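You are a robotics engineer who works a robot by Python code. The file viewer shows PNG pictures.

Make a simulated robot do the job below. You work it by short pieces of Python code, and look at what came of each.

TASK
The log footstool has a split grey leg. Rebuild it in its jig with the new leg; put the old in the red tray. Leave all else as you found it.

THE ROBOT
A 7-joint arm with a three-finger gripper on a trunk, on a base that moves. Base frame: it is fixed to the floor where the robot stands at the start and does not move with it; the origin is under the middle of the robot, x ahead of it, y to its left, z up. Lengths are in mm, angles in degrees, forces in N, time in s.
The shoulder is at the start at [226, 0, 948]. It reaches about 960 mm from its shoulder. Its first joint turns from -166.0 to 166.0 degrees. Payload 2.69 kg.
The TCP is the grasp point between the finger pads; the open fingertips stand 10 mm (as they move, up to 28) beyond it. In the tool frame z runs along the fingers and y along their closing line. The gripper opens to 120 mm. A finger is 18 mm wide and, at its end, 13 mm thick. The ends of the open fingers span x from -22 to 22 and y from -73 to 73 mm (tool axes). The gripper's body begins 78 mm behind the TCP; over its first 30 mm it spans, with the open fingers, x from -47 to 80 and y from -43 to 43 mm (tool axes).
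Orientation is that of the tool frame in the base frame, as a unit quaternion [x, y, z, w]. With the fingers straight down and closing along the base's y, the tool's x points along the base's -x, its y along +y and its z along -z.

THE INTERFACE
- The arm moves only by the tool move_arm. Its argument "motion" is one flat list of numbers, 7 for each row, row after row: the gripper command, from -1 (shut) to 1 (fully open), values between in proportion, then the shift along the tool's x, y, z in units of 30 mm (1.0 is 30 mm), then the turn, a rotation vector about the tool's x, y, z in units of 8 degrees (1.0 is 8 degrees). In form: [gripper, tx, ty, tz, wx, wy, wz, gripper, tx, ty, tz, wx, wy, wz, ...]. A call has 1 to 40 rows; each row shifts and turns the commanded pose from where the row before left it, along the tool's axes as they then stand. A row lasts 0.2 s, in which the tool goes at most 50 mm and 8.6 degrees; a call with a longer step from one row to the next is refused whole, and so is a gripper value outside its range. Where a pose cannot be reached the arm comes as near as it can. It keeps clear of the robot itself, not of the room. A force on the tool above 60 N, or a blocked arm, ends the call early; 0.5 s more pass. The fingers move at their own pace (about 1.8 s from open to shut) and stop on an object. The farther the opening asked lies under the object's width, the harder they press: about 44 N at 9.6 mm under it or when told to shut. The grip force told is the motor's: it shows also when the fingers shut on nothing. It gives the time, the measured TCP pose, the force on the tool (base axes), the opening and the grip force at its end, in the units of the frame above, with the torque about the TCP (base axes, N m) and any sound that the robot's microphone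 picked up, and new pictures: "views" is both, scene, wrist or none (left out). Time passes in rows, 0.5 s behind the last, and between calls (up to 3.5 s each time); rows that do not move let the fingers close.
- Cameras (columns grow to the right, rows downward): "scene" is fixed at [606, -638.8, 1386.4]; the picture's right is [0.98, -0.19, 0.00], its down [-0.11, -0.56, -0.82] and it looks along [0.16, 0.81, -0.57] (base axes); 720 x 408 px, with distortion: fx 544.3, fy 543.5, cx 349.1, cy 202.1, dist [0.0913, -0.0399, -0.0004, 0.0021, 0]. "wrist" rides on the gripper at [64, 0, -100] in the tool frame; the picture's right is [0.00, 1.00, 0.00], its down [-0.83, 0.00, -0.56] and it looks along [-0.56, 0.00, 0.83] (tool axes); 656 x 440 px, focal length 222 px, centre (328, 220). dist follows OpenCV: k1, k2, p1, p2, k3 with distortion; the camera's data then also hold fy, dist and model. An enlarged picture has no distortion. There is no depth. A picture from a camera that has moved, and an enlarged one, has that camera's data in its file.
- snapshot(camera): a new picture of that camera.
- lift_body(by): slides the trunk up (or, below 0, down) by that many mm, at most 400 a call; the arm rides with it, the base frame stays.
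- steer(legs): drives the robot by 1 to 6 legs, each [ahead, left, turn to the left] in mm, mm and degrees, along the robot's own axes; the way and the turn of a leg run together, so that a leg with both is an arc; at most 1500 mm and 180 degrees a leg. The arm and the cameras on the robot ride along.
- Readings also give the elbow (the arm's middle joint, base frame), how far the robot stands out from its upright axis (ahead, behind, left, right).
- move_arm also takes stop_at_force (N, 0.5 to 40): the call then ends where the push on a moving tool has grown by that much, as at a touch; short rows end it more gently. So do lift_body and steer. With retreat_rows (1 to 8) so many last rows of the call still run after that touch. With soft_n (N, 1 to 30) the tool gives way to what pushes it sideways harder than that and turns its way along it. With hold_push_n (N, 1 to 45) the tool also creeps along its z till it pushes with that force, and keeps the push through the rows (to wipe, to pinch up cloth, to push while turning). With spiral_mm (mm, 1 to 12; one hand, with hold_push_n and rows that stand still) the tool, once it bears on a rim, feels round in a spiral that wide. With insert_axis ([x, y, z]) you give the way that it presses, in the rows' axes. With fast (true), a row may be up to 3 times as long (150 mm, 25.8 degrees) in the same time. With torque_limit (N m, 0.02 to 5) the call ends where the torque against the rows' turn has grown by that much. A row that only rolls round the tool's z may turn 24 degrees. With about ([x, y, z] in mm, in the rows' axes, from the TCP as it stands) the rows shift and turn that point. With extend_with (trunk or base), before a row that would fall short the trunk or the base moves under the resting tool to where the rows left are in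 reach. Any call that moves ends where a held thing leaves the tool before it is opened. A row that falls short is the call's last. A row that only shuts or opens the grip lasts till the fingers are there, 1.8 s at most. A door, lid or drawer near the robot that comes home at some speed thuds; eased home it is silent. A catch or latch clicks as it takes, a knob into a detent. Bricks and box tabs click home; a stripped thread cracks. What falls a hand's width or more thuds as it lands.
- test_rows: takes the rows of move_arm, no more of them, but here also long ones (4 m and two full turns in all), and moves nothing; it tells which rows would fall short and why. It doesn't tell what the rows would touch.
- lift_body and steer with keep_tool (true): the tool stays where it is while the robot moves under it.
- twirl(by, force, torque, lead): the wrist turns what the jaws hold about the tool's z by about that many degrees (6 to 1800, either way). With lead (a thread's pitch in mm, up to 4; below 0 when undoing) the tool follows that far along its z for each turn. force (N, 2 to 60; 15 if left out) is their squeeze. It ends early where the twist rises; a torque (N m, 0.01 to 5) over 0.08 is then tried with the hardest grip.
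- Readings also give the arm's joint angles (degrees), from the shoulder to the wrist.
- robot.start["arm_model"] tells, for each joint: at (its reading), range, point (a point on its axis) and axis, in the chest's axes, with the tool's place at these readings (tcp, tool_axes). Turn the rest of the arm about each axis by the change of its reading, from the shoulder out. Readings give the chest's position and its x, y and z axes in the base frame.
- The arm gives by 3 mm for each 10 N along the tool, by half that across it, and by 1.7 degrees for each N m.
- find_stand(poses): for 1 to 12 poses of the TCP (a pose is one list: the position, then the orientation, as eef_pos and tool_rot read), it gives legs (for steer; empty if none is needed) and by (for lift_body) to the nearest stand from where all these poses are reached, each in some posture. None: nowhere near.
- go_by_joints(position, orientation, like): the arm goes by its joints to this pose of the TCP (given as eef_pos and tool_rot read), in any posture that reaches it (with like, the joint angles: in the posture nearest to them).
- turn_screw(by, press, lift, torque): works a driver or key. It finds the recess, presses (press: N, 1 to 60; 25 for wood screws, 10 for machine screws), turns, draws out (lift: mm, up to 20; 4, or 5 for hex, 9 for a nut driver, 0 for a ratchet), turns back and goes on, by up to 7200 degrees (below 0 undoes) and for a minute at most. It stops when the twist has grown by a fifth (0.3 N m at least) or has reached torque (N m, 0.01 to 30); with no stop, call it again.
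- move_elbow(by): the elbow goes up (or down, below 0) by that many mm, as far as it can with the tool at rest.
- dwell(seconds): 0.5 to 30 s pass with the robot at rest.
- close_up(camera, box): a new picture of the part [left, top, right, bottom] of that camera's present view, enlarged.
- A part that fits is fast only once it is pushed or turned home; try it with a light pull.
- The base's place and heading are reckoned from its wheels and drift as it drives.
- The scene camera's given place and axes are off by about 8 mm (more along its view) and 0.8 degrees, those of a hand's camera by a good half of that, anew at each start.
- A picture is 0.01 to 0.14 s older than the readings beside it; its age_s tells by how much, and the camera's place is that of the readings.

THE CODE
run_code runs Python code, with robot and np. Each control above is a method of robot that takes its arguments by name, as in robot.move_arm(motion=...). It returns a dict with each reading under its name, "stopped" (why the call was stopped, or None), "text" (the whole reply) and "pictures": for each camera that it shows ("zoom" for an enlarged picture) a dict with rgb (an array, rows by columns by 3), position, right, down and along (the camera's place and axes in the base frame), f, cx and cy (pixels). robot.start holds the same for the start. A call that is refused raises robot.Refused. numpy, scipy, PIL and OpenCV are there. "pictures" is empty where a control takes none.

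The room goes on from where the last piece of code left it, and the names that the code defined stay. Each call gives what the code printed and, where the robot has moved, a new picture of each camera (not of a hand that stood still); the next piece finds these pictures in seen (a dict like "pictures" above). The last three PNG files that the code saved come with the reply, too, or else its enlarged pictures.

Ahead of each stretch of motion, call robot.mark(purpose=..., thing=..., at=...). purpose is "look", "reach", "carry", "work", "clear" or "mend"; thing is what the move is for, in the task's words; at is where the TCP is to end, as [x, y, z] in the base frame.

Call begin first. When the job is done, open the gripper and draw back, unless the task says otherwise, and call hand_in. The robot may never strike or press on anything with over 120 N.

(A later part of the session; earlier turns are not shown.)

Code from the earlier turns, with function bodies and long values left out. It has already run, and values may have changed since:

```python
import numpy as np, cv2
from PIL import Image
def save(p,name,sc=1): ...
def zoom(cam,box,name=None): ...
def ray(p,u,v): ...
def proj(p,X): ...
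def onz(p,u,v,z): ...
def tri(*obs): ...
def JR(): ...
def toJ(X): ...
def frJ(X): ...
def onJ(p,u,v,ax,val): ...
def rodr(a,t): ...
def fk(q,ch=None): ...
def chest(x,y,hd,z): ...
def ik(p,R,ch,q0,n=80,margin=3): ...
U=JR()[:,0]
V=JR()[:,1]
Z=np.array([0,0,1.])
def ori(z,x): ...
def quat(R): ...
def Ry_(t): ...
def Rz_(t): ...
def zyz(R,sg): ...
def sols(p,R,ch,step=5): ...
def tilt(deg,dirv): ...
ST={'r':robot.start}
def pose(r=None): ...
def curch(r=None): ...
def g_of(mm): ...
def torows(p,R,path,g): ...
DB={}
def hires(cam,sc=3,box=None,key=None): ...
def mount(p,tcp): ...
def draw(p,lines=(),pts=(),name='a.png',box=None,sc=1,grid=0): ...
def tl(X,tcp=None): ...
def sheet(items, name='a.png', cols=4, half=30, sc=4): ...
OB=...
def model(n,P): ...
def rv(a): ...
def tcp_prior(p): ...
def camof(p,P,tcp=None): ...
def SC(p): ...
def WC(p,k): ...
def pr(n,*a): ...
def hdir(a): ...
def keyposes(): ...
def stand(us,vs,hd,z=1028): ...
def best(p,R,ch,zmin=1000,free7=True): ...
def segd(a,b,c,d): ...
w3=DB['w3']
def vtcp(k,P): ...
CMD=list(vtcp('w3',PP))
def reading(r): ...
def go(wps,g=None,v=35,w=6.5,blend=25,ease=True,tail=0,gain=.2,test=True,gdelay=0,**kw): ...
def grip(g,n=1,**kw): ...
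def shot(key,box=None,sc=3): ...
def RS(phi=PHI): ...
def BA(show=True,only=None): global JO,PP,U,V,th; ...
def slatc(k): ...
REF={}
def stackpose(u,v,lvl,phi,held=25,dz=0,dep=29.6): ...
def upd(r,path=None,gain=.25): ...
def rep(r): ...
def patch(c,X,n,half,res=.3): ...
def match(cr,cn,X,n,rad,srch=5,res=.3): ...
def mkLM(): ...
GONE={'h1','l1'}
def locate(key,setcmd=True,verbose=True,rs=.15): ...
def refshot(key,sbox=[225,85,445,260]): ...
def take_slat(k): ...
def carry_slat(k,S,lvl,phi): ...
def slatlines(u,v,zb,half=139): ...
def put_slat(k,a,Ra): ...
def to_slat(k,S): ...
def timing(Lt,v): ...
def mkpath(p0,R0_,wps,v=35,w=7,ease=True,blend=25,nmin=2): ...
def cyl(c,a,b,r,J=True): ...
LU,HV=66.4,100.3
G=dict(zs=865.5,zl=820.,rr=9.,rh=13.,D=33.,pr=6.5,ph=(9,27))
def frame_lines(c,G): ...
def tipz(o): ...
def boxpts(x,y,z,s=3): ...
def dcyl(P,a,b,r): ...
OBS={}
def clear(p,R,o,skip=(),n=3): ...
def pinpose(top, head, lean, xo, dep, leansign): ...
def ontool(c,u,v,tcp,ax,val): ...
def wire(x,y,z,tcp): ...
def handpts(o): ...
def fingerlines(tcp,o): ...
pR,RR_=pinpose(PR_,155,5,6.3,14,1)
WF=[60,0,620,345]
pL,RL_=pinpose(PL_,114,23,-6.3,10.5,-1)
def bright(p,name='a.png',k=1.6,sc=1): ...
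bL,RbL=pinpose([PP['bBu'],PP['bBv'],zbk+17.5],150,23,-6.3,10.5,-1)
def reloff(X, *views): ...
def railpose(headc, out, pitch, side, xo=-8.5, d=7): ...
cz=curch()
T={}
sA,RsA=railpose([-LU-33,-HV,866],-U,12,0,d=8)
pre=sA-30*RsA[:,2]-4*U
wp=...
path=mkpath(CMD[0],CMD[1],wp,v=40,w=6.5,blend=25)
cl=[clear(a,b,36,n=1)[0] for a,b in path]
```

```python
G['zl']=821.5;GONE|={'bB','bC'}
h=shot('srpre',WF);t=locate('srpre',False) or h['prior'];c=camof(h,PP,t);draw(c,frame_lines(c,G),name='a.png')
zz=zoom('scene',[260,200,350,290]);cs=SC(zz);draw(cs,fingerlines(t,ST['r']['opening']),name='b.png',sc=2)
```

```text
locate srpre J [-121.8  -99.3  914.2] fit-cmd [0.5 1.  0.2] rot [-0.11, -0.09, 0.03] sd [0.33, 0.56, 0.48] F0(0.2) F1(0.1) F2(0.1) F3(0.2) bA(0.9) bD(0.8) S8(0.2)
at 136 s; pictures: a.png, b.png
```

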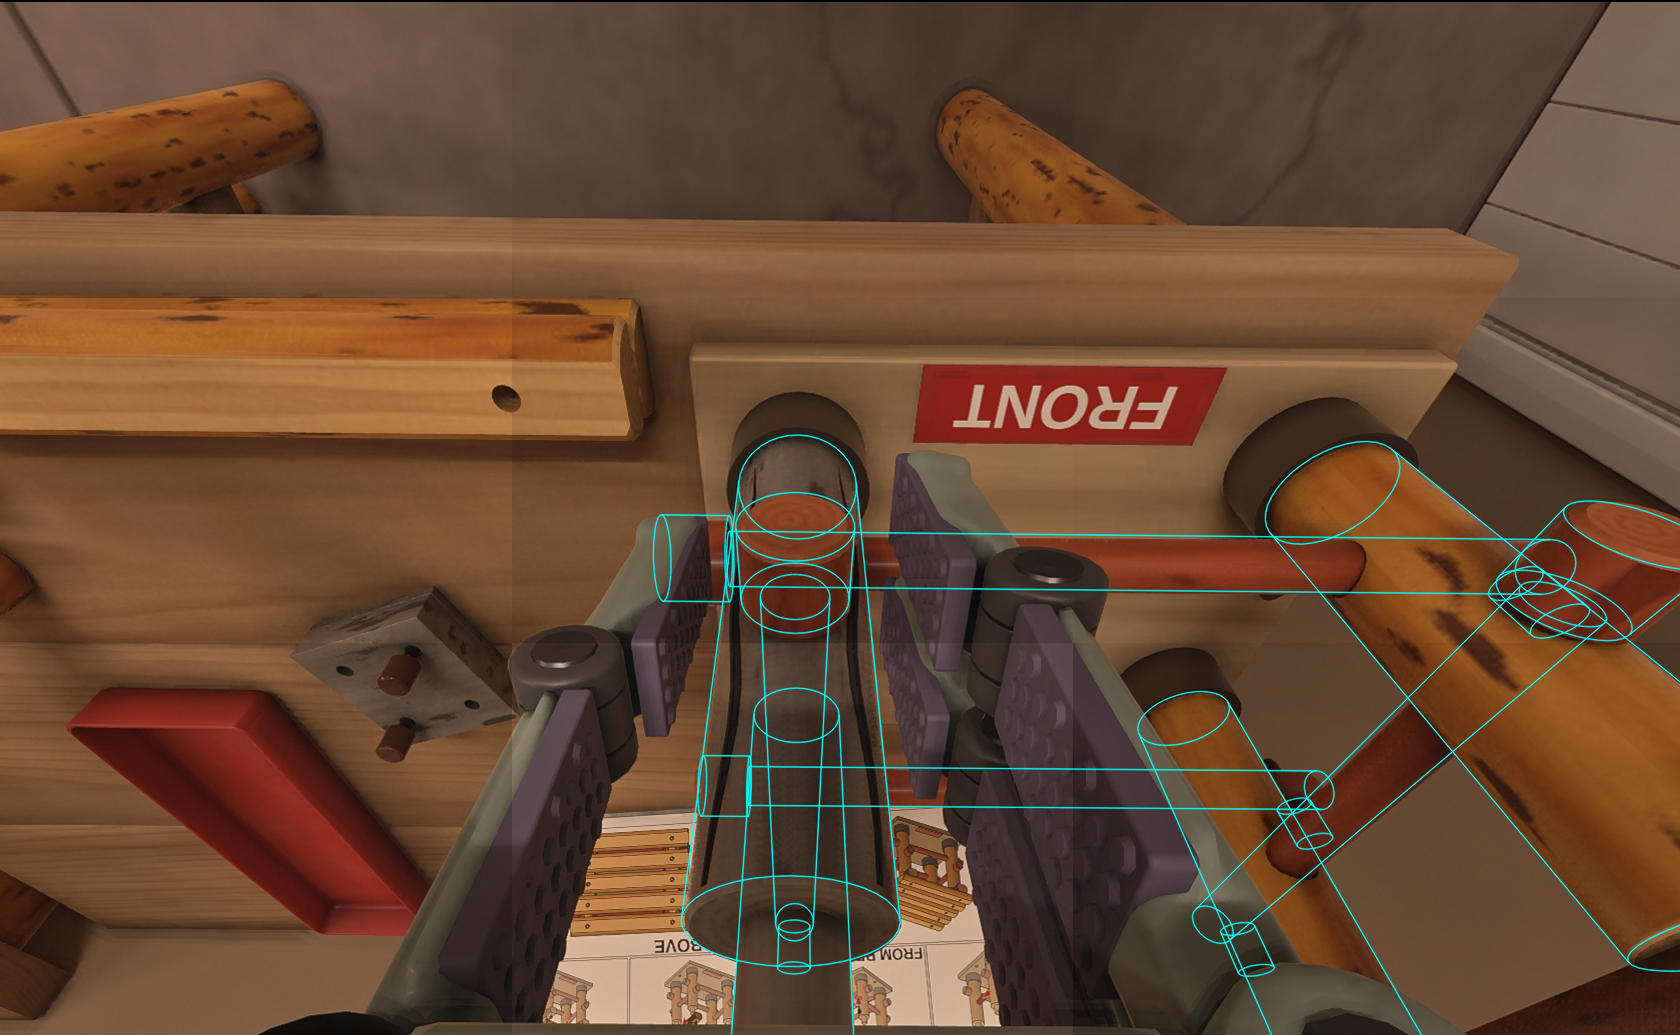

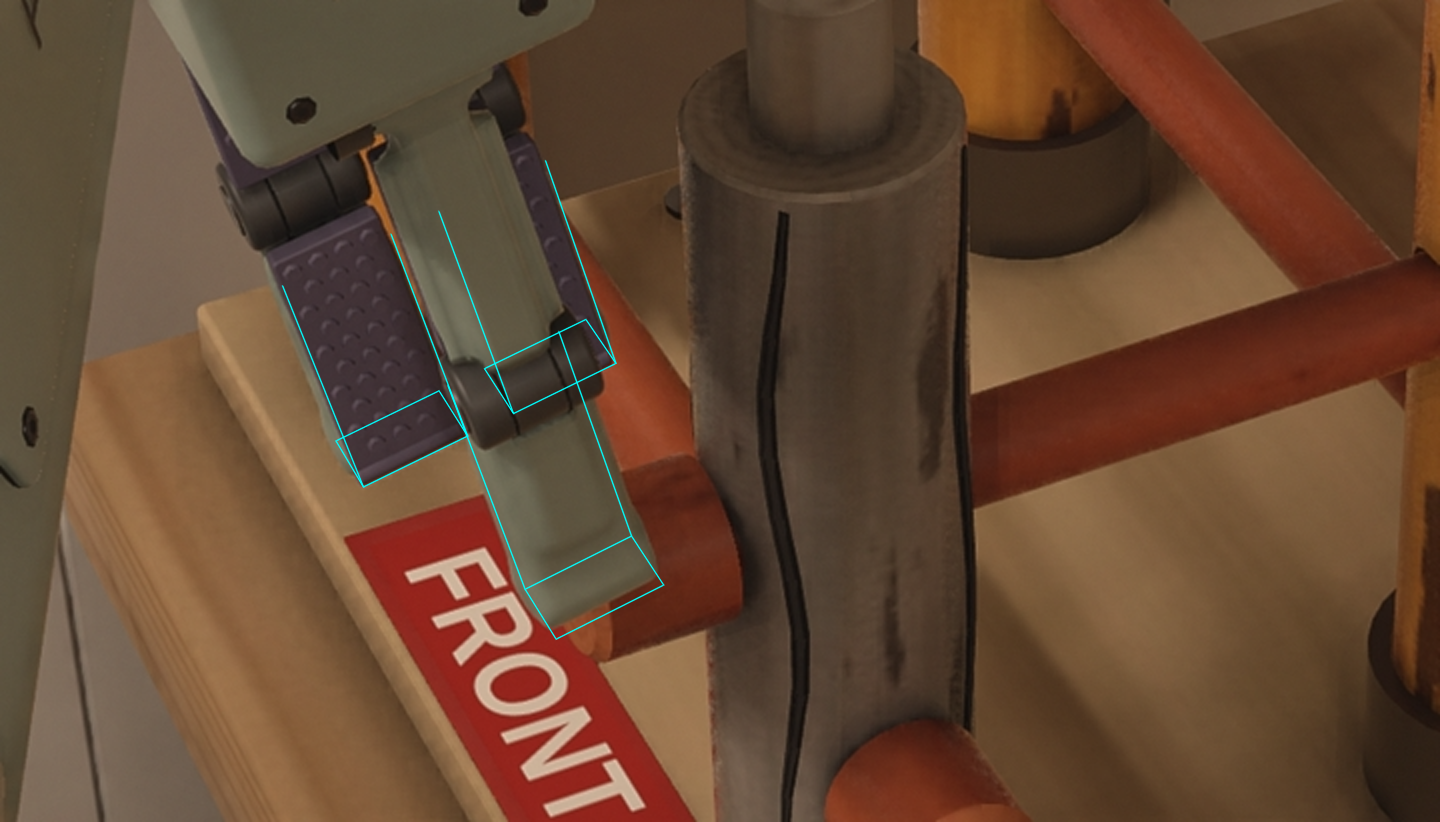

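```python
CMD[0]=t[0].copy()
robot.mark(purpose='reach',thing='right side rail',at=sA.tolist())
r=go([(sA-14*RsA[:,2]-1*U,RsA),(sA,RsA)],v=8,blend=4,stop_at_force=4,gain=0)
if not r['stopped']:
    r=grip(g_of(17),1);REF['sr']=(CMD[0].copy(),CMD[1].copy())
    h=shot('srgrip',WF);locate('srgrip',False)
    if r['opening']>25:
        robot.mark(purpose='work',thing='right side rail',at=(sA-208*U).tolist())
        r=go([(sA-208*U,RsA)],v=12,stop_at_force=12,gain=0)
        h=shot('srout',WF);t=locate('srout',False);save(h,'a.png');s=hires('scene',4,[150,180,350,330],'sroutS');save(s,'b.png',1.5)
```

```text
t 137.8  J [-112.6 -103.1  885. ] FJ [ 0.7  0.5 -0.6] T [0.0, -0.02, 0.01] open 36.0 gf 0.0 q [43, 107, -58, 110, 108, -106, 58] elbJ [-346. -376.  964.]
   read-cmd (J axes) [-0.5 -2.8  0.3] rot [-0.11, -0.19, 0.29]
t 138.8  J [-112.6 -103.   885.1] FJ [0.9 0.9 0.3] T [0.0, -0.03, -0.01] open 26.8 gf 36.8 q [43, 107, -58, 110, 108, -106, 58] elbJ [-347. -377.  964.]
    ['mean force: [0.13, 0.0, -0.12]']
locate srgrip J [-111.9 -100.4  882.9] fit-cmd [ 0.2 -0.1 -1.8] rot [-0.17, -0.11, -0.18] sd [0.29, 0.48, 0.43] F0(0.2) F1(0.1) F2(0.1) F3(0.2) bA(0.9) bD(0.7)
t 147.6  J [-321.3 -101.7  883.9] FJ [-0.4 -0.2  0.4] T [0.0, 0.01, -0.03] open 26.8 gf 36.1 q [62, 108, -35, 138, 133, -105, 75] elbJ [-458. -423.  978.]
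   read-cmd (J axes) [-1.2 -1.4 -0.8] rot [-0.12, -0.3, 0.06]
no landmarks
at 148 s; pictures: scene, wrist, a.png, b.png
```

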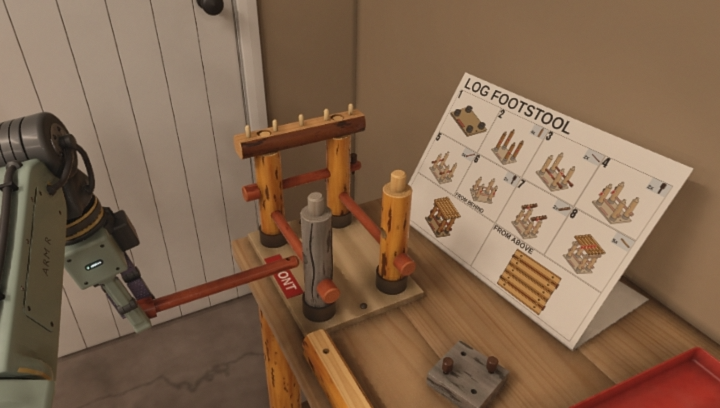

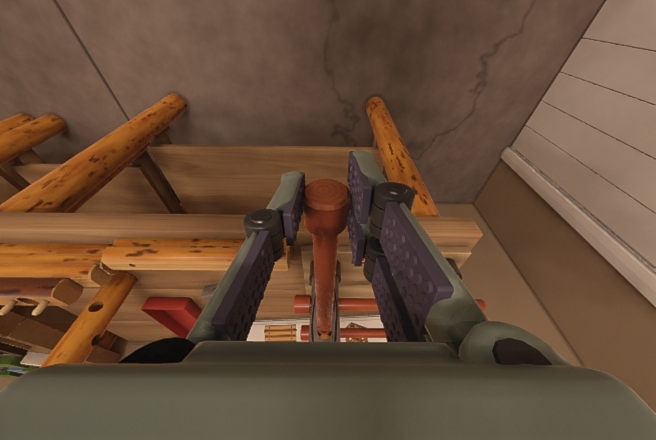

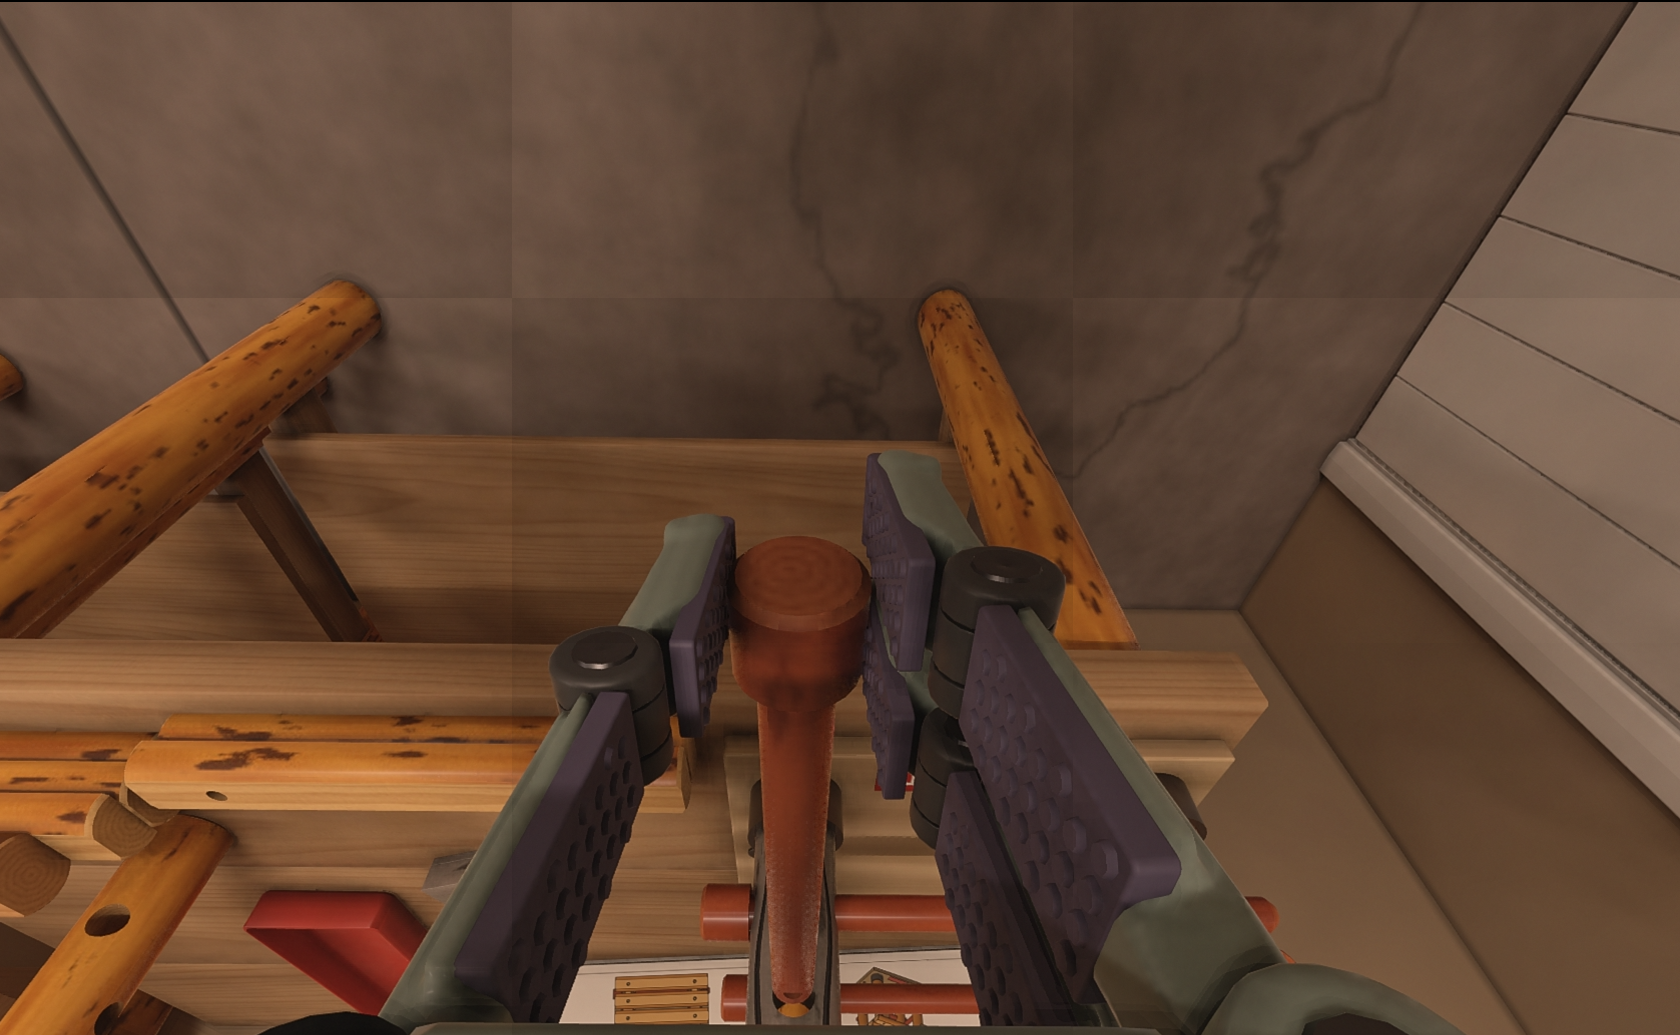

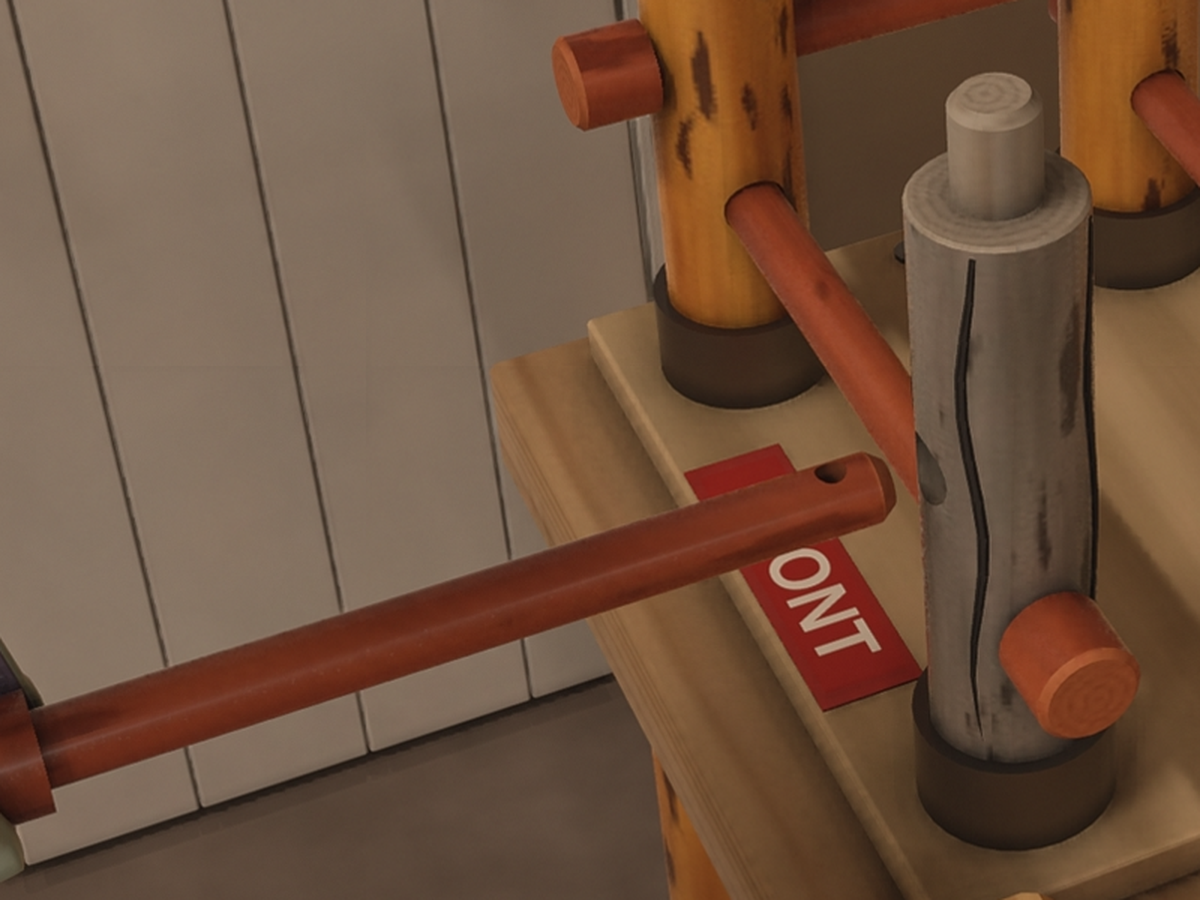

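```python
ZT=PP['ztab']
sS,RsS=railpose([-18,-205,ZT+14],-U,10.6,0,d=9.5)
robot.mark(purpose='carry',thing='right side rail',at=sS.tolist())
wp=[(frJ([-325,-200,885]),RsA),(frJ([-110,-207,850]),RsA),(sS+[0,0,38],RsS),(sS+[0,0,7],RsS)]
r=go(wp,v=36,blend=28,gain=0)
if r:
    r=go([(sS-[0,0,5],RsS)],v=2.5,ease=False,stop_at_force=3,gain=0);print(sS[2],CMD[0][2])
h=shot('srdown',WF);save(h,'a.png');s=hires('scene',4,[330,280,560,408],'srdownS');save(s,'b.png',1.5)
```

```text
t 151.1  J [ -30.5 -206.3  777.2] FJ [0.6 0.  0. ] T [0.01, 0.03, -0.02] open 26.8 gf 36.6 q [49, 103, -76, 101, 99, -93, 39] elbJ [-367. -405.  931.]
   read-cmd (J axes) [-0.6 -1.3 -0.3] rot [-0.02, 0.05, 0.07]
t 152.6 STOP:stopped in row 5: the force on the tool changed by as much a J [ -30.6 -205.3  771.1] FJ [0.3 0.1 1.6] T [0.02, 0.04, -0.06] open 26.8 gf 36.0 q [49, 103, -76, 102, 99, -92, 39] elbJ [-370. -405.  928.]
   read-cmd (J axes) [-0.7 -0.3  0. ] rot [-0.13, 0.03, 0.08]
770.5476176502193 771.1
at 153 s; pictures: scene, wrist, a.png, b.png
```

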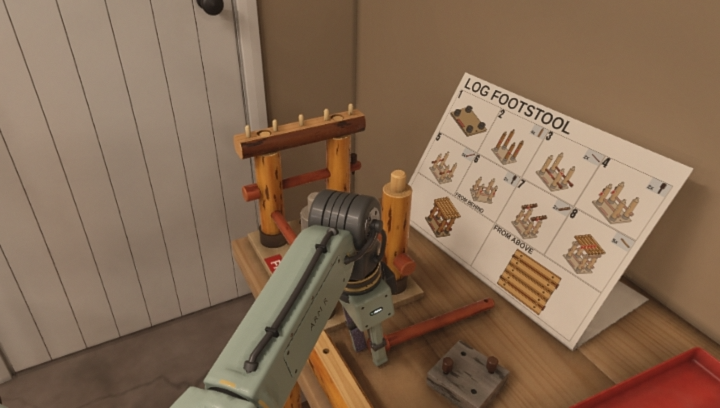

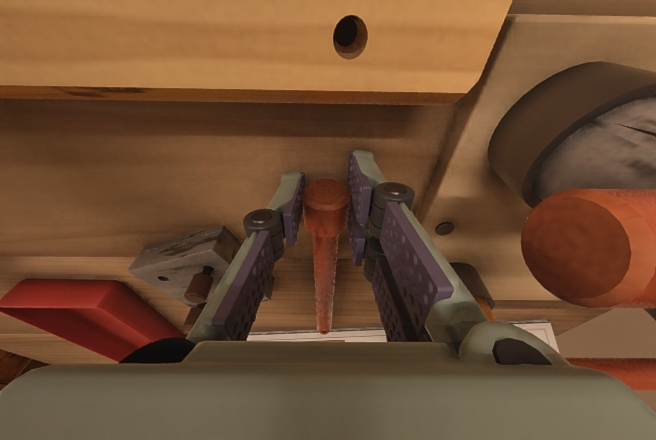

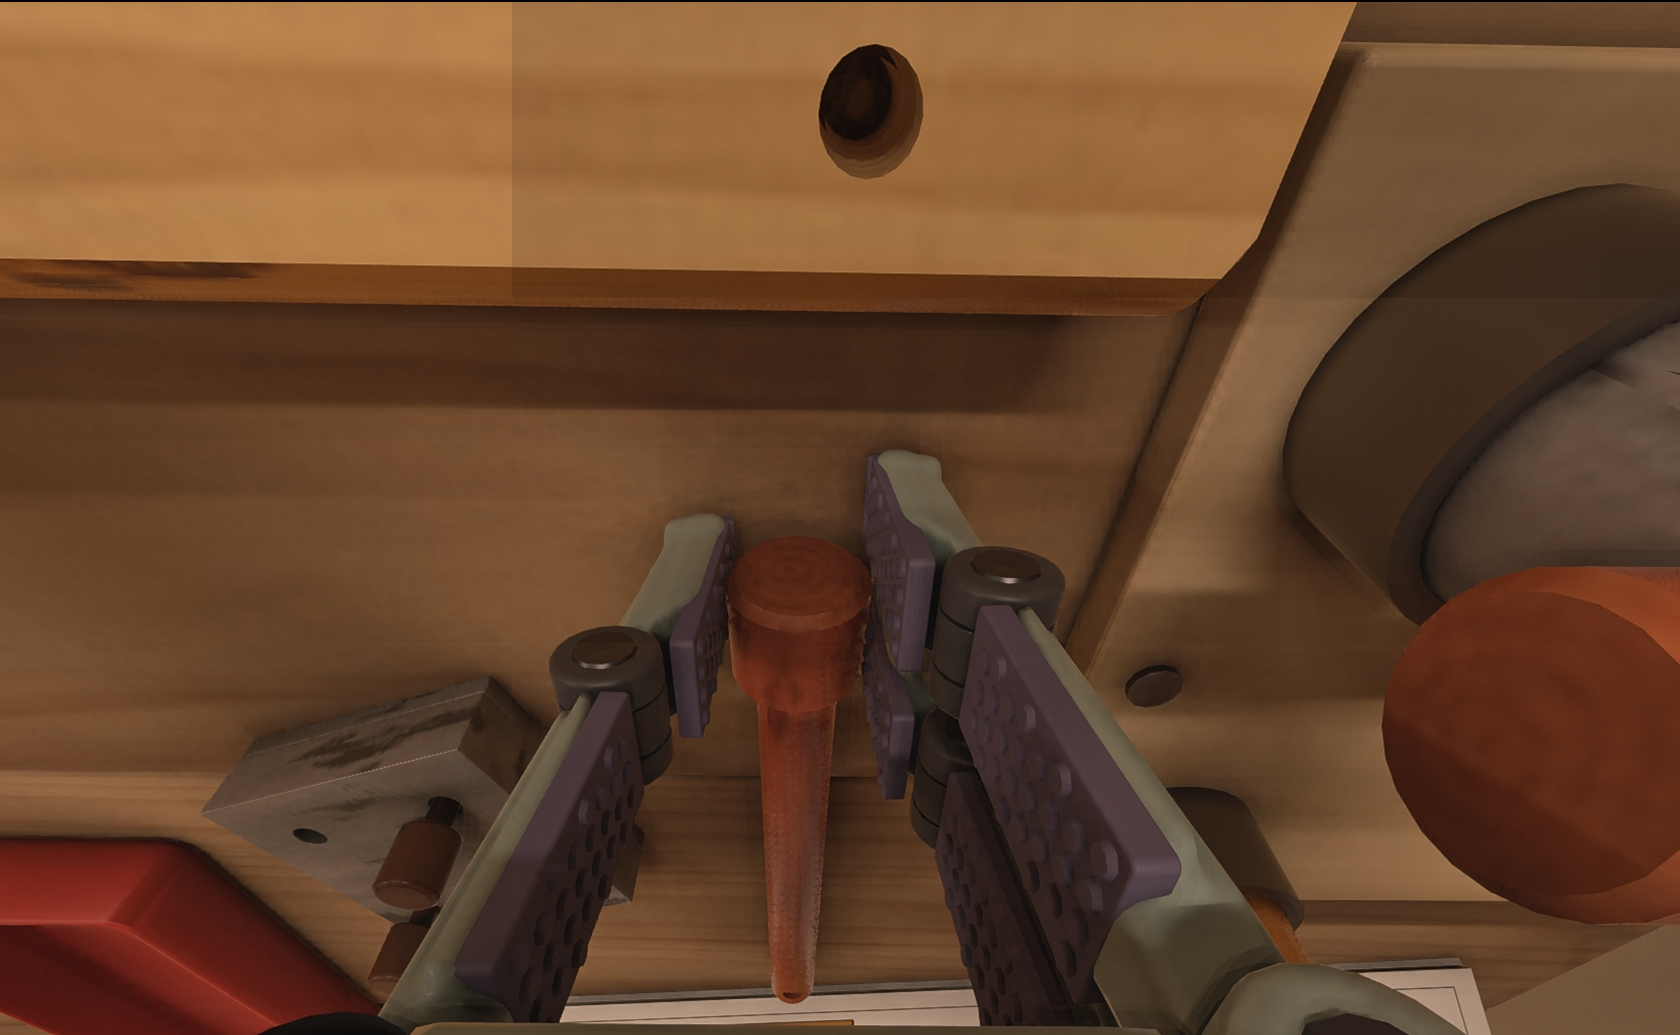

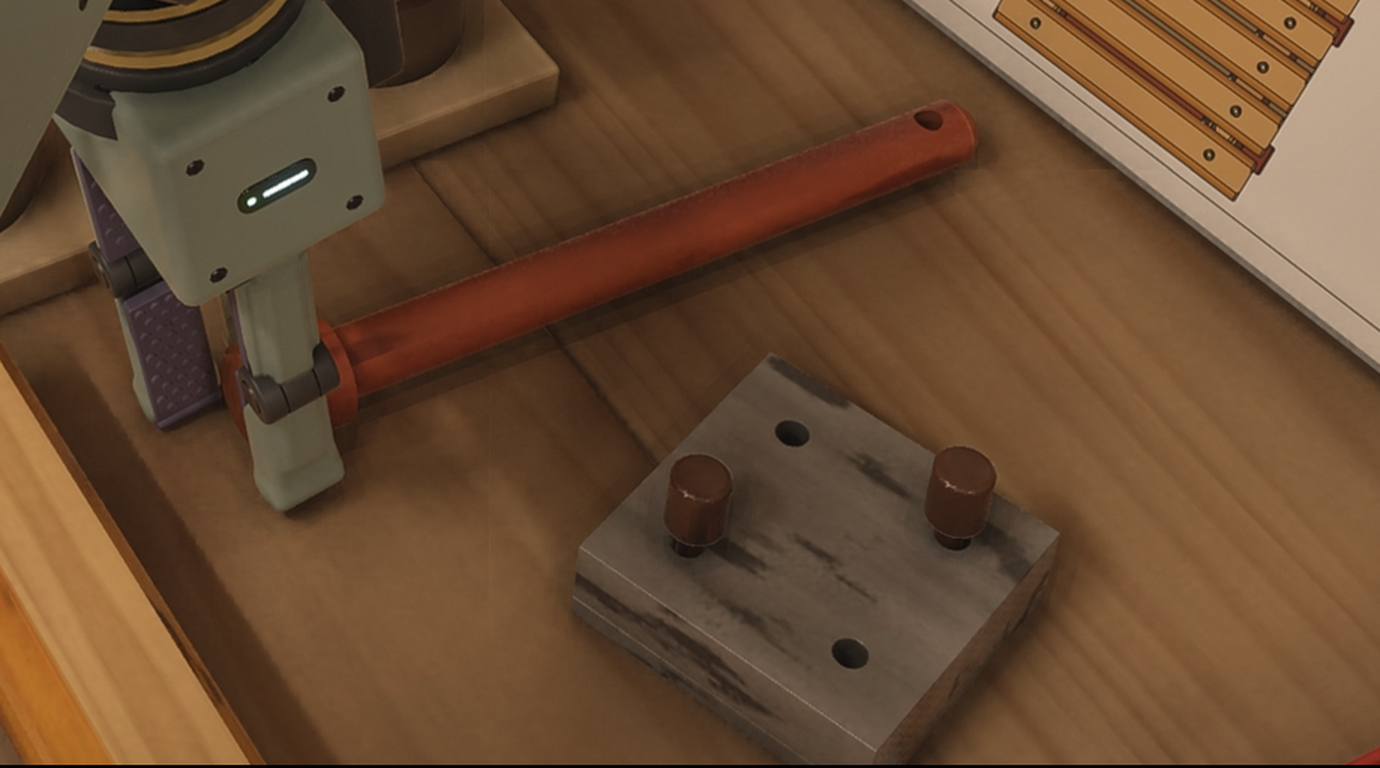

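```python
REF['srput']=(CMD[0].copy(),CMD[1].copy())
robot.mark(purpose='clear',thing='right side rail',at=(CMD[0]+[0,0,50]).tolist())
grip(g_of(35),2);shot('srput',WF);s=hires('scene',4,[330,280,560,408],'srputS');save(s,'b.png',1.5)
for k in('shortR','sheadR'):OBS.pop(k,0)
lA,RlA=railpose([-LU+.5,-HV-33,821.5],-V,18,0,d=7);print(clear(lA,RlA,28,skip=('longF','lheadF')));pre=lA-28*RlA[:,2]-4*V
wp=[(CMD[0]+[0,0,50]-8*V,RsS),(frJ([-55,-215,880]),ori(tilt(15,-hdir(225)),hdir(225))),(pre+[0,0,18]-18*V,RlA),(pre,RlA)]
path=mkpath(CMD[0],CMD[1],wp,v=36,w=7,blend=20);cl=[clear(a,b,36,n=1,skip=('lheadF',))[0] for a,b in path];print(cl)
```

```text
t 153.3  J [ -29.9 -207.3  771.6] FJ [-0.2  0.6  0.5] T [-0.02, 0.05, -0.02] open 35.1 gf 0.2 q [49, 102, -76, 101, 98, -93, 39] elbJ [-368. -406.  926.]
    ['mean force: [-0.14, -0.15, 0.56]']
[(1.2, 'finger', 'legFR'), (6.8, 'body', 'legFR'), (13.1, 'link', 'legFR')]
[(11.3, 'finger', 'table'), (35.2, 'finger', 'table'), (47.0, 'body', 'legFR'), (49.3, 'body', 'legFR'), (48.9, 'body', 'legFR'), (48.4, 'body', 'legFR'), (50.1, 'body', 'legFR'), (53.0, 'finger', 'legFR'), (50.9, 'finger', 'legFR'), (46.3, 'finger', 'legFR'), (41.7, 'finger', 'legFR'), (38.4, 'finger', 'legFR'), (36.3, 'finger', 'legFR'), (34.5, 'finger', 'legFR'), (31.8, 'finger', 'legFR'), (26.9, 'finger', 'legFR'), (19.6, 'finger', 'legFR'), (15.3, 'finger', 'legFR'), (14.0, 'finger', 'legFR')]
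at 153 s; pictures: scene, wrist, b.png
```

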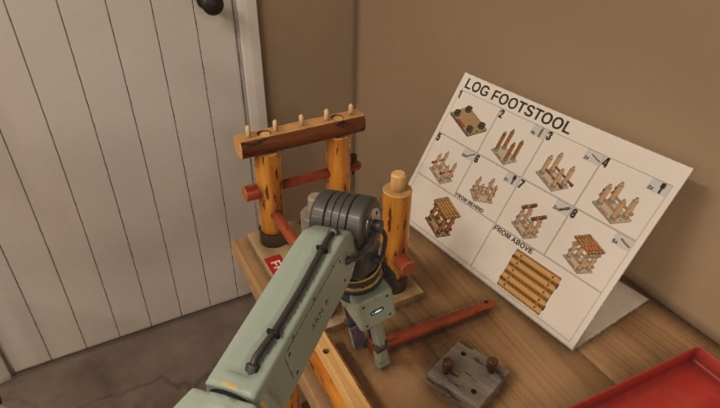

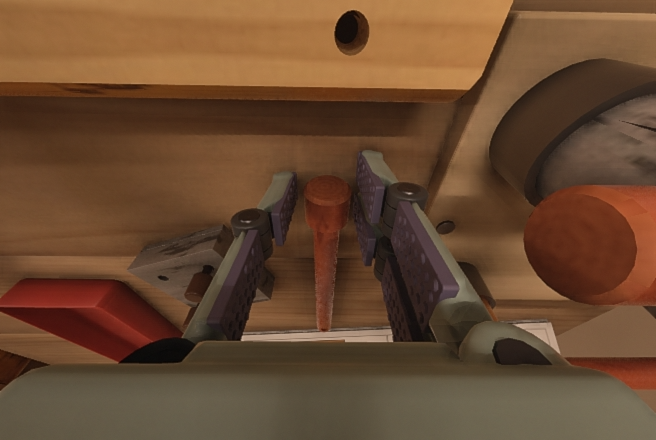

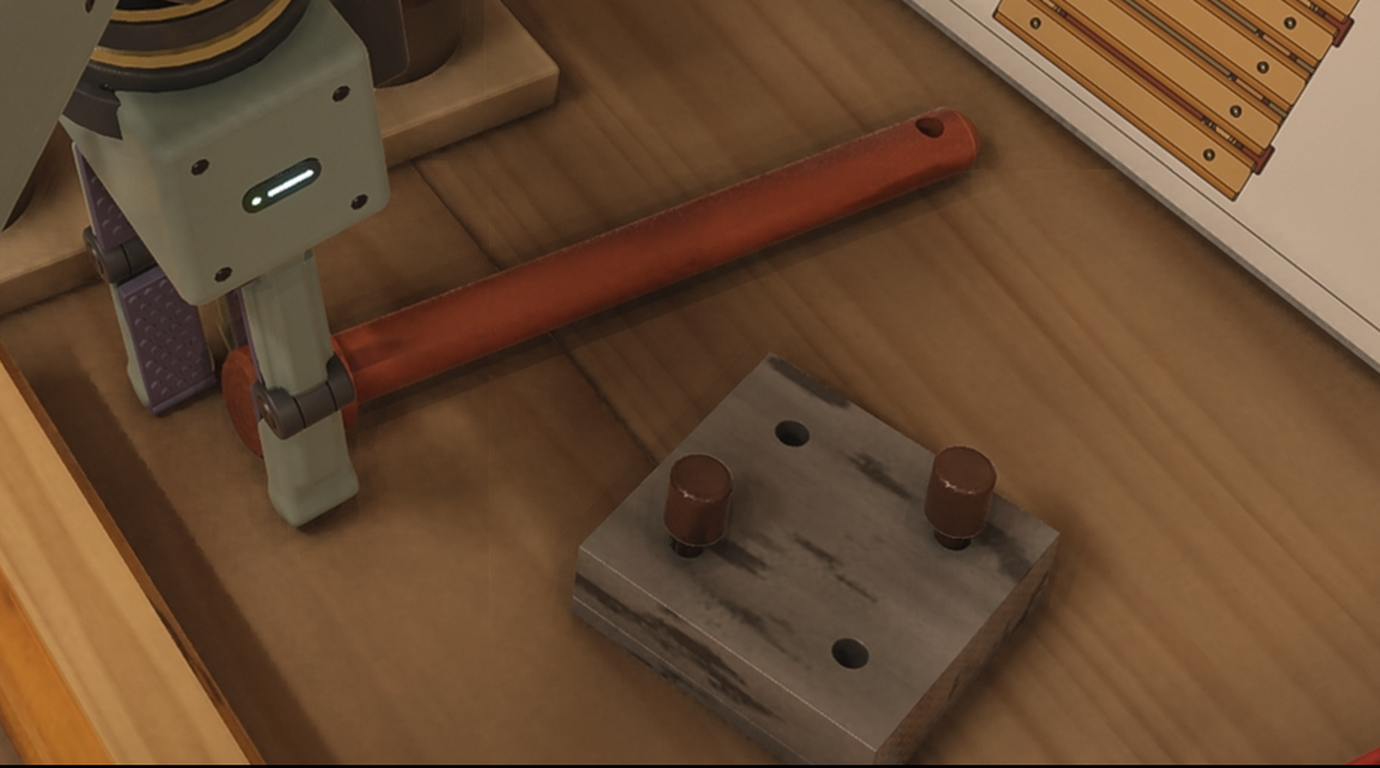

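```python
robot.mark(purpose='reach',thing='front rail',at=pre.tolist())
r=go(wp,g=g_of(36),v=36,w=7.8,blend=20,gain=0)
Image.new('RGB',(8,8)).save('a.png')
```

```text
t 157.3  J [ -66.2 -161.9  868.8] FJ [ 0.1 -0.3 -0.8] T [0.04, 0.02, -0.04] open 35.1 gf 0.2 q [46, 104, -66, 90, 120, -103, -51] elbJ [-353. -394.  941.]
   read-cmd (J axes) [-0.3 -0.8  1.6] rot [0.1, 0.2, -0.14]
at 157 s; pictures: scene, wrist, a.png
```

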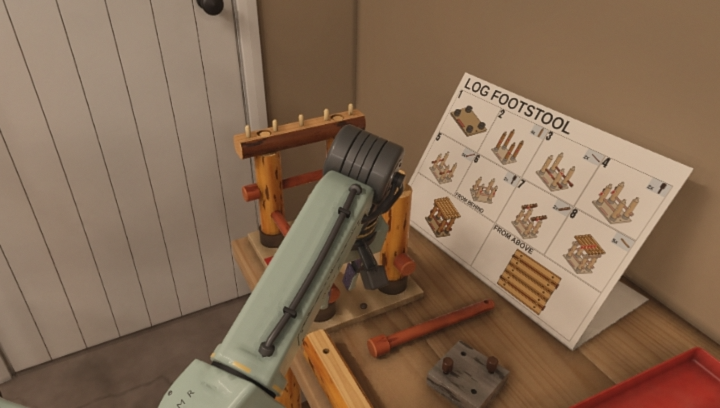

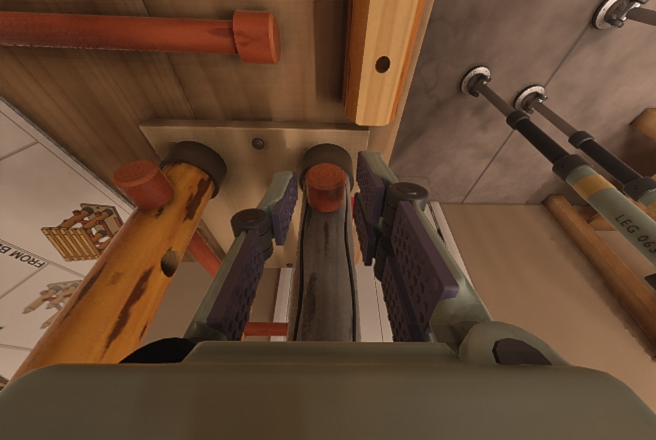

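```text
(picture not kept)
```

```python
h=shot('lrpre',WF);t=locate('lrpre',False) or h['prior'];c=camof(h,PP,t);draw(c,frame_lines(c,G),name='a.png')
```

```text
no landmarks
at 157 s; pictures: a.png
```

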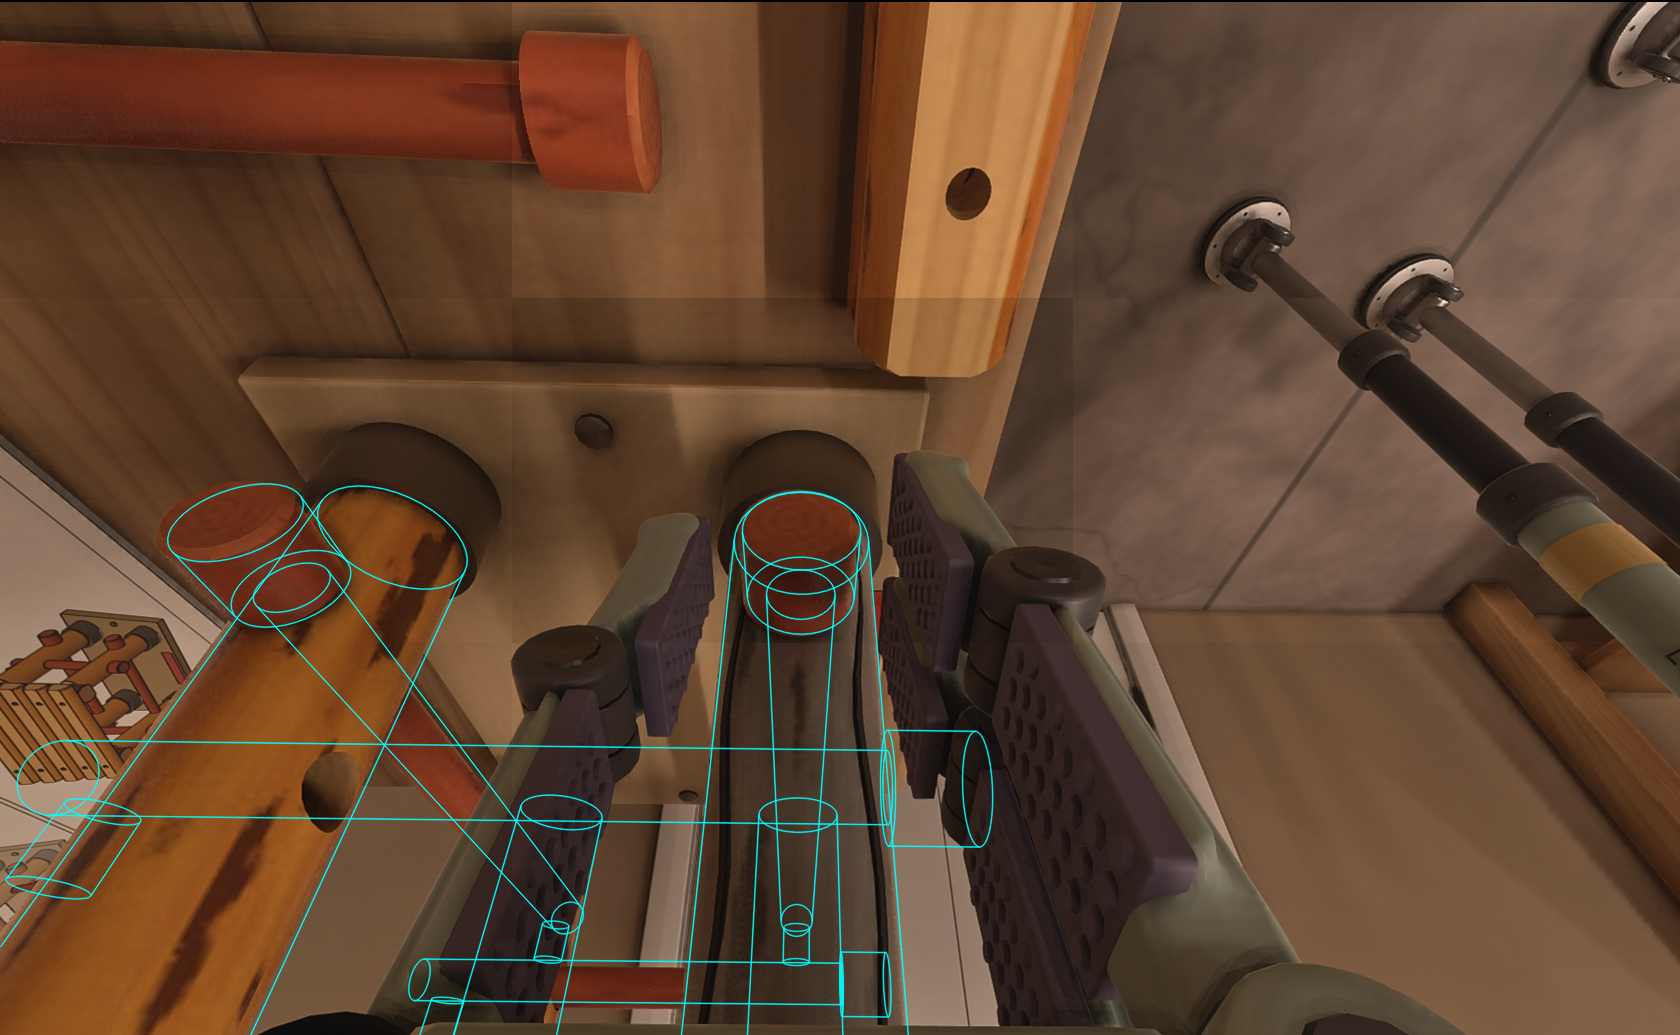

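```python
OB['lrpre']=dict(jRR=(239,378),jFR=(928,391),scR=(594,431),scL=(688,796),jRRb=(262,355))
OB['srpre']=dict(jFR=(690,361),jFL=(1456,366),tFL=(1519,261),f1=(1227,368),f2=(1192,445),f3=(914,442),f4=(925,365),bD=(344,671),bA=(472,705))
sheet([(DB[k],*v,n) for k in('lrpre','srpre') for n,v in OB[k].items()],name='b.png',cols=5,half=25)
BA(True);mkLM();ZT=PP['ztab'];t=vtcp('lrpre',PP);DB['lrpre']['fit']=t;DB['srpre']['fit']=vtcp('srpre',PP);print(toJ(t[0]),toJ(CMD[0]))
c=camof(DB['lrpre'],PP,t);print('holeRR',onJ(c,331,792,0,LU-22),'face',onJ(c,801,527,1,-HV-44))
```

```text
m0=59.26(0.29) m1=0.33(0.24) m2=-98.59(0.79) m3=0.19(0.07) m4=0.39(0.08) m5=-0.52(0.09) s0=614.35(1.71) s1=-642.95(1.60) s2=1387.08(1.44) s3=-0.04(0.08) s4=0.24(0.12) s5=-0.27(0.08) jx=727.38(0.42) jy=83.21(0.44) jt=15.95(0.12) ztab=738.37(0.90) jh=15.56(0.54) ju=104.05(0.34) jv=139.54(0.36) zt=994.06(0.73) pitch=45.91(0.12) hv=100.23(0.26) ty=60.63(0.28) tz=9.57(0.69) tw=9.06(0.14) scv=125.24(0.35) sch=1.47(0.41) fu0=-102.91(0.32) fu1=-73.35(0.33) fv=55.04(0.17) tu=-134.14(0.48) tv=150.31(0.52) bAu=79.15(0.54) bAv=-277.98(0.66) bBu=93.72(0.59) bBv=-319.63(0.76) bCu=37.64(0.51) bCv=-292.42(0.70) bDu=52.20(0.52) bDv=-334.28(0.76) bh=24.23(0.74) tv2=-758.53(3.50) nlt_0=5.63(3.02) nlt_1=-505.84(5.31) nlt_2=952.03(2.86) ex=0.35(0.84) ey=1.84(0.84) et=-0.05(0.14) ty50=25.40(0.18) tz50=27.13(0.70) zp=993.35(0.76) zb=973.92(0.82) lu=66.08(0.23) pdu=-0.87(0.27) pdv=0.19(0.33) bprep0=0.44(0.43) bprep1=-0.11(0.47) bprep2=0.67(0.42) bprep3=0.00(0.08) bprep4=0.05(0.08) bprep5=0.03(0.07) pLprep0=-0.39(0.52) pLprep1=0.44(0.59) pLprep2=-0.37(0.56) pLprep3=-0.06(0.12) pLprep4=0.08(0.12) pLprep5=-0.04(0.10) lrprep0=-0.04(0.49) lrprep1=0.92(0.61) lrprep2=0.14(0.55) lrprep3=-0.01(0.11) lrprep4=0.01(0.10) lrprep5=-0.09(0.10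) srprep0=0.30(0.45) srprep1=-0.06(0.48) srprep2=0.14(0.47) srprep3=-0.13(0.10) srprep4=0.00(0.11) srprep5=0.02(0.08)
w2 {'jFL': (2.2, -1.6)} [-0.53, 0.21, -0.13, 0.08, -0.03, -0.06]
w1 {'jFL': (-2.4, -0.2)} [0.25, -0.01, -0.33, -0.04, 0.03, -0.04]
s2 {'jFRb': (-1.0, 3.1), 'jRRb': (-2.1, 1.7), 'f2': (2.7, -0.2), 'f4': (-3.7, 1.1)} [0.0, 0.0, 0.0, 0.0, 0.0, 0.0]
w0 {} [0.26, -0.18, 0.34, 0.05, -0.07, 0.01]
w3 {'jFR': (1.9, -0.0)} [-0.56, -0.21, -0.26, 0.12, -0.11, 0.1]
w4 {} [0.16, -1.0, -0.18, 0.03, 0.02, 0.07]
bpre {'pL4': (-1.5, 2.4)} [0.44, -0.11, 0.67, 0.0, 0.05, 0.03]
bpreS {} [0.0, 0.0, 0.0, 0.0, 0.0, 0.0]
pLpre {'jRL': (1.8, 0.7)} [-0.39, 0.44, -0.37, -0.06, 0.08, -0.04]
lrpre {'jRR': (-1.6, 2.2)} [-0.04, 0.92, 0.14, -0.01, 0.01, -0.09]
srpre {'jFL': (2.6, 1.6)} [0.3, -0.06, 0.14, -0.13, 0.0, 0.02]
tool {3: (-1.6, 1.8), 5: (-0.1, 2.5), 6: (2.3, 0.7)} [0.0, 0.0, 0.0, 0.0, 0.0, 0.0]
tool50 {5: (0.6, -3.6), 6: (3.4, -3.5), 7: (-2.9, 0.6)} [0.0, 0.0, 0.0, 0.0, 0.0, 0.0]
[ -65.8 -160.2  868.2] [ -65.9 -160.7  867.2]
holeRR [  44.4 -101.9  870.6] face [ -66.2 -144.3  822.7]
at 157 s; pictures: b.png
```

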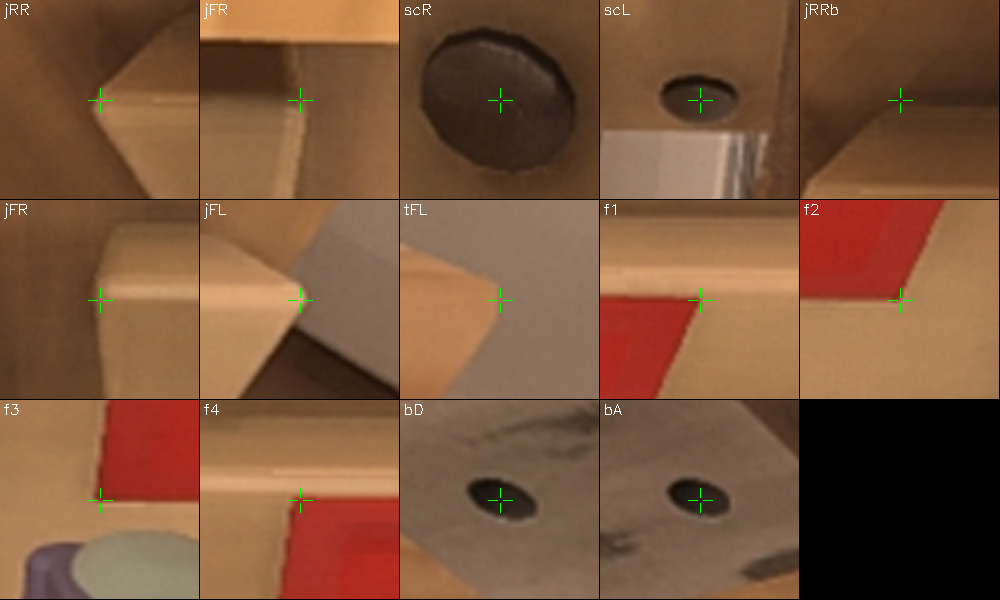

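```python
cb=WC(DB['bpre'],'bpre');c3=WC(w3,'w3');cp=camof(DB['pRpre'],PP,DB['pRpre']['fit']);cr=WC(DB['srpre'],'srpre');s2=SC(DB['s2'])
def T3(n,*o):
    X,e=tri(*o);print(n,toJ(X),e)
T3('trayFL',(cb,290,508),(cp,220,668),(cr,270,692))
T3('trayFR',(cb,94,523),(cp,39,761),(cr,68,728),(c3,558,708))
T3('trayRR',(cb,288,855),(cr,320,933))
for z in(28,32):print(onJ(s2,1455,847,2,ZT+z),onJ(s2,1075,1040,2,ZT+z),onJ(cb,290,508,2,ZT+z),onJ(cb,413,825,2,ZT+z))
for n,(a,b) in dict(c1=(327,429),c2=(414,556),c3=(454,379),c4=(527,519)).items():print(n,onJ(cb,a,b,2,ZT+PP['bh']))
print('legbase',onJ(cb,98,360,2,ZT),onJ(camof(DB['s1down'],PP,DB['s1down']['prior']),643,30,2,ZT),onJ(camof(DB['bdown'],PP,DB['bdown']['prior']),965,160,2,ZT))
```

```text
trayFL [  94.9 -410.5  740.5] [1.0, 1.0, 1.5]
trayFR [  94.9 -505.6  767. ] [0.6, 1.2, 0.4, 0.6]
trayRR [ 380.  -511.8  766.2] [0.7, 0.7]
[ 380.1 -413.9  766.4] [ 134.5 -409.8  766.4] [  84.  -390.5  766.4] [ 343.1 -400.3  766.4]
[ 375.7 -415.5  770.4] [ 131.6 -411.4  770.4] [  82.4 -387.3  770.4] [ 338.7 -397.   770.4]
c1 [  40.6 -355.5  762.6]
c2 [ 114.5 -331.5  762.6]
c3 [  14.1 -280.3  762.6]
c4 [  89.9 -258.8  762.6]
legbase [  12.3 -482.7  738.4] [ -13.8 -508.2  738.4] [   5.6 -521.2  738.4]
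at 157 s; pictures: none, as the robot has not moved
```

```python
NL=np.array([6.5,-502.5])
OBS['new']=([*NL,738],[*NL,930],22);OBS['newt']=([*NL,930],[*NL,958],11)
OBS['stM1']=([-100,-437,745],[-100,-158,745],20);OBS['stM2']=([-100,-437,762],[-100,-158,762],20);OBS['stR']=([-85,-732,783],[-85,-453,783],20);OBS['stRb']=([-84,-706,822],[-84,-480,822],28)
OBS['pinB']=([93.7,-319.6,760],[93.7,-319.6,790],7);OBS['pinC']=([37.6,-292.4,760],[37.6,-292.4,790],7)
OBS['srT']=([-29,-205,750],[196,-205,750],13)
lA,RlA=railpose([-66,-HV-33,822],-V,18,0,d=7)
lB=lA-279*V;print(clear(lB,RlA,28,skip=('longF','lheadF')))
lS,RlS=railpose([-38,-386,ZT+14],hdir(182),17,0,d=7);print(clear(lS,RlS,35,n=4))
wpS=[(lB+[0,0,30]-4*V-8*U,RlA),(frJ([-75,-420,885]),ori(tilt(18,-hdir(225)),hdir(225))),(lS+[0,0,85],RlS),(lS+[0,0,7],RlS)]
path=mkpath(lB,RlA,wpS,v=30,w=6,blend=20);hc=RlA.T@(frJ([-66,-HV-33,822])-lA);ax_=RlA.T@V
def railclear(a,b,hc,ax_,L,skip=()):
    P=toJ(a+(hc+np.linspace(0,L,60)[:,None]*ax_)@b.T);return min((round(float(dcyl(P,*c).min()-9),0),k) for k,c in OBS.items() if k not in skip)
for a,b in path:print(clear(a,b,28,n=1,skip=('longF','lheadF'))[0],railclear(a,b,hc,ax_,279,('longF','lheadF')))
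```

```text
[(10.9, 'body', 'new'), (14.1, 'finger', 'stR'), (17.6, 'body', 'newt')]
[(0.7, 'finger', 'table'), (5.0, 'finger', 'stM2'), (5.3, 'link', 'stM2'), (10.0, 'finger', 'stM1')]
(13.7, 'body', 'new') (3.0, 'legFR')
(19.1, 'body', 'new') (5.0, 'legFR')
(24.5, 'body', 'new') (11.0, 'legFR')
(29.2, 'body', 'new') (34.0, 'legFR')
(34.7, 'body', 'new') (39.0, 'legBR')
(40.9, 'body', 'new') (25.0, 'lheadB')
(45.4, 'finger', 'stRb') (26.0, 'lheadB')
(44.8, 'finger', 'stRb') (44.0, 'lheadB')
(44.2, 'finger', 'stRb') (64.0, 'stRb')
(44.6, 'finger', 'stRb') (66.0, 'pinC')
(46.5, 'finger', 'stRb') (63.0, 'pinB')
(48.7, 'finger', 'stRb') (56.0, 'pinB')
(51.5, 'finger', 'stRb') (52.0, 'pinB')
(52.4, 'finger', 'stR') (51.0, 'pinB')
(52.0, 'finger', 'stR') (53.0, 'pinB')
(51.4, 'finger', 'stM2') (57.0, 'pinB')
(44.0, 'finger', 'stM2') (57.0, 'pinB')
(23.4, 'finger', 'stM2') (45.0, 'stM2')
(13.3, 'finger', 'stM2') (36.0, 'stM2')
(9.4, 'finger', 'stM2') (33.0, 'stM2')
(7.7, 'finger', 'stM2') (33.0, 'stM2')
(7.2, 'finger', 'stM2') (33.0, 'stM2')
at 157 s; pictures: none, as the robot has not moved
```

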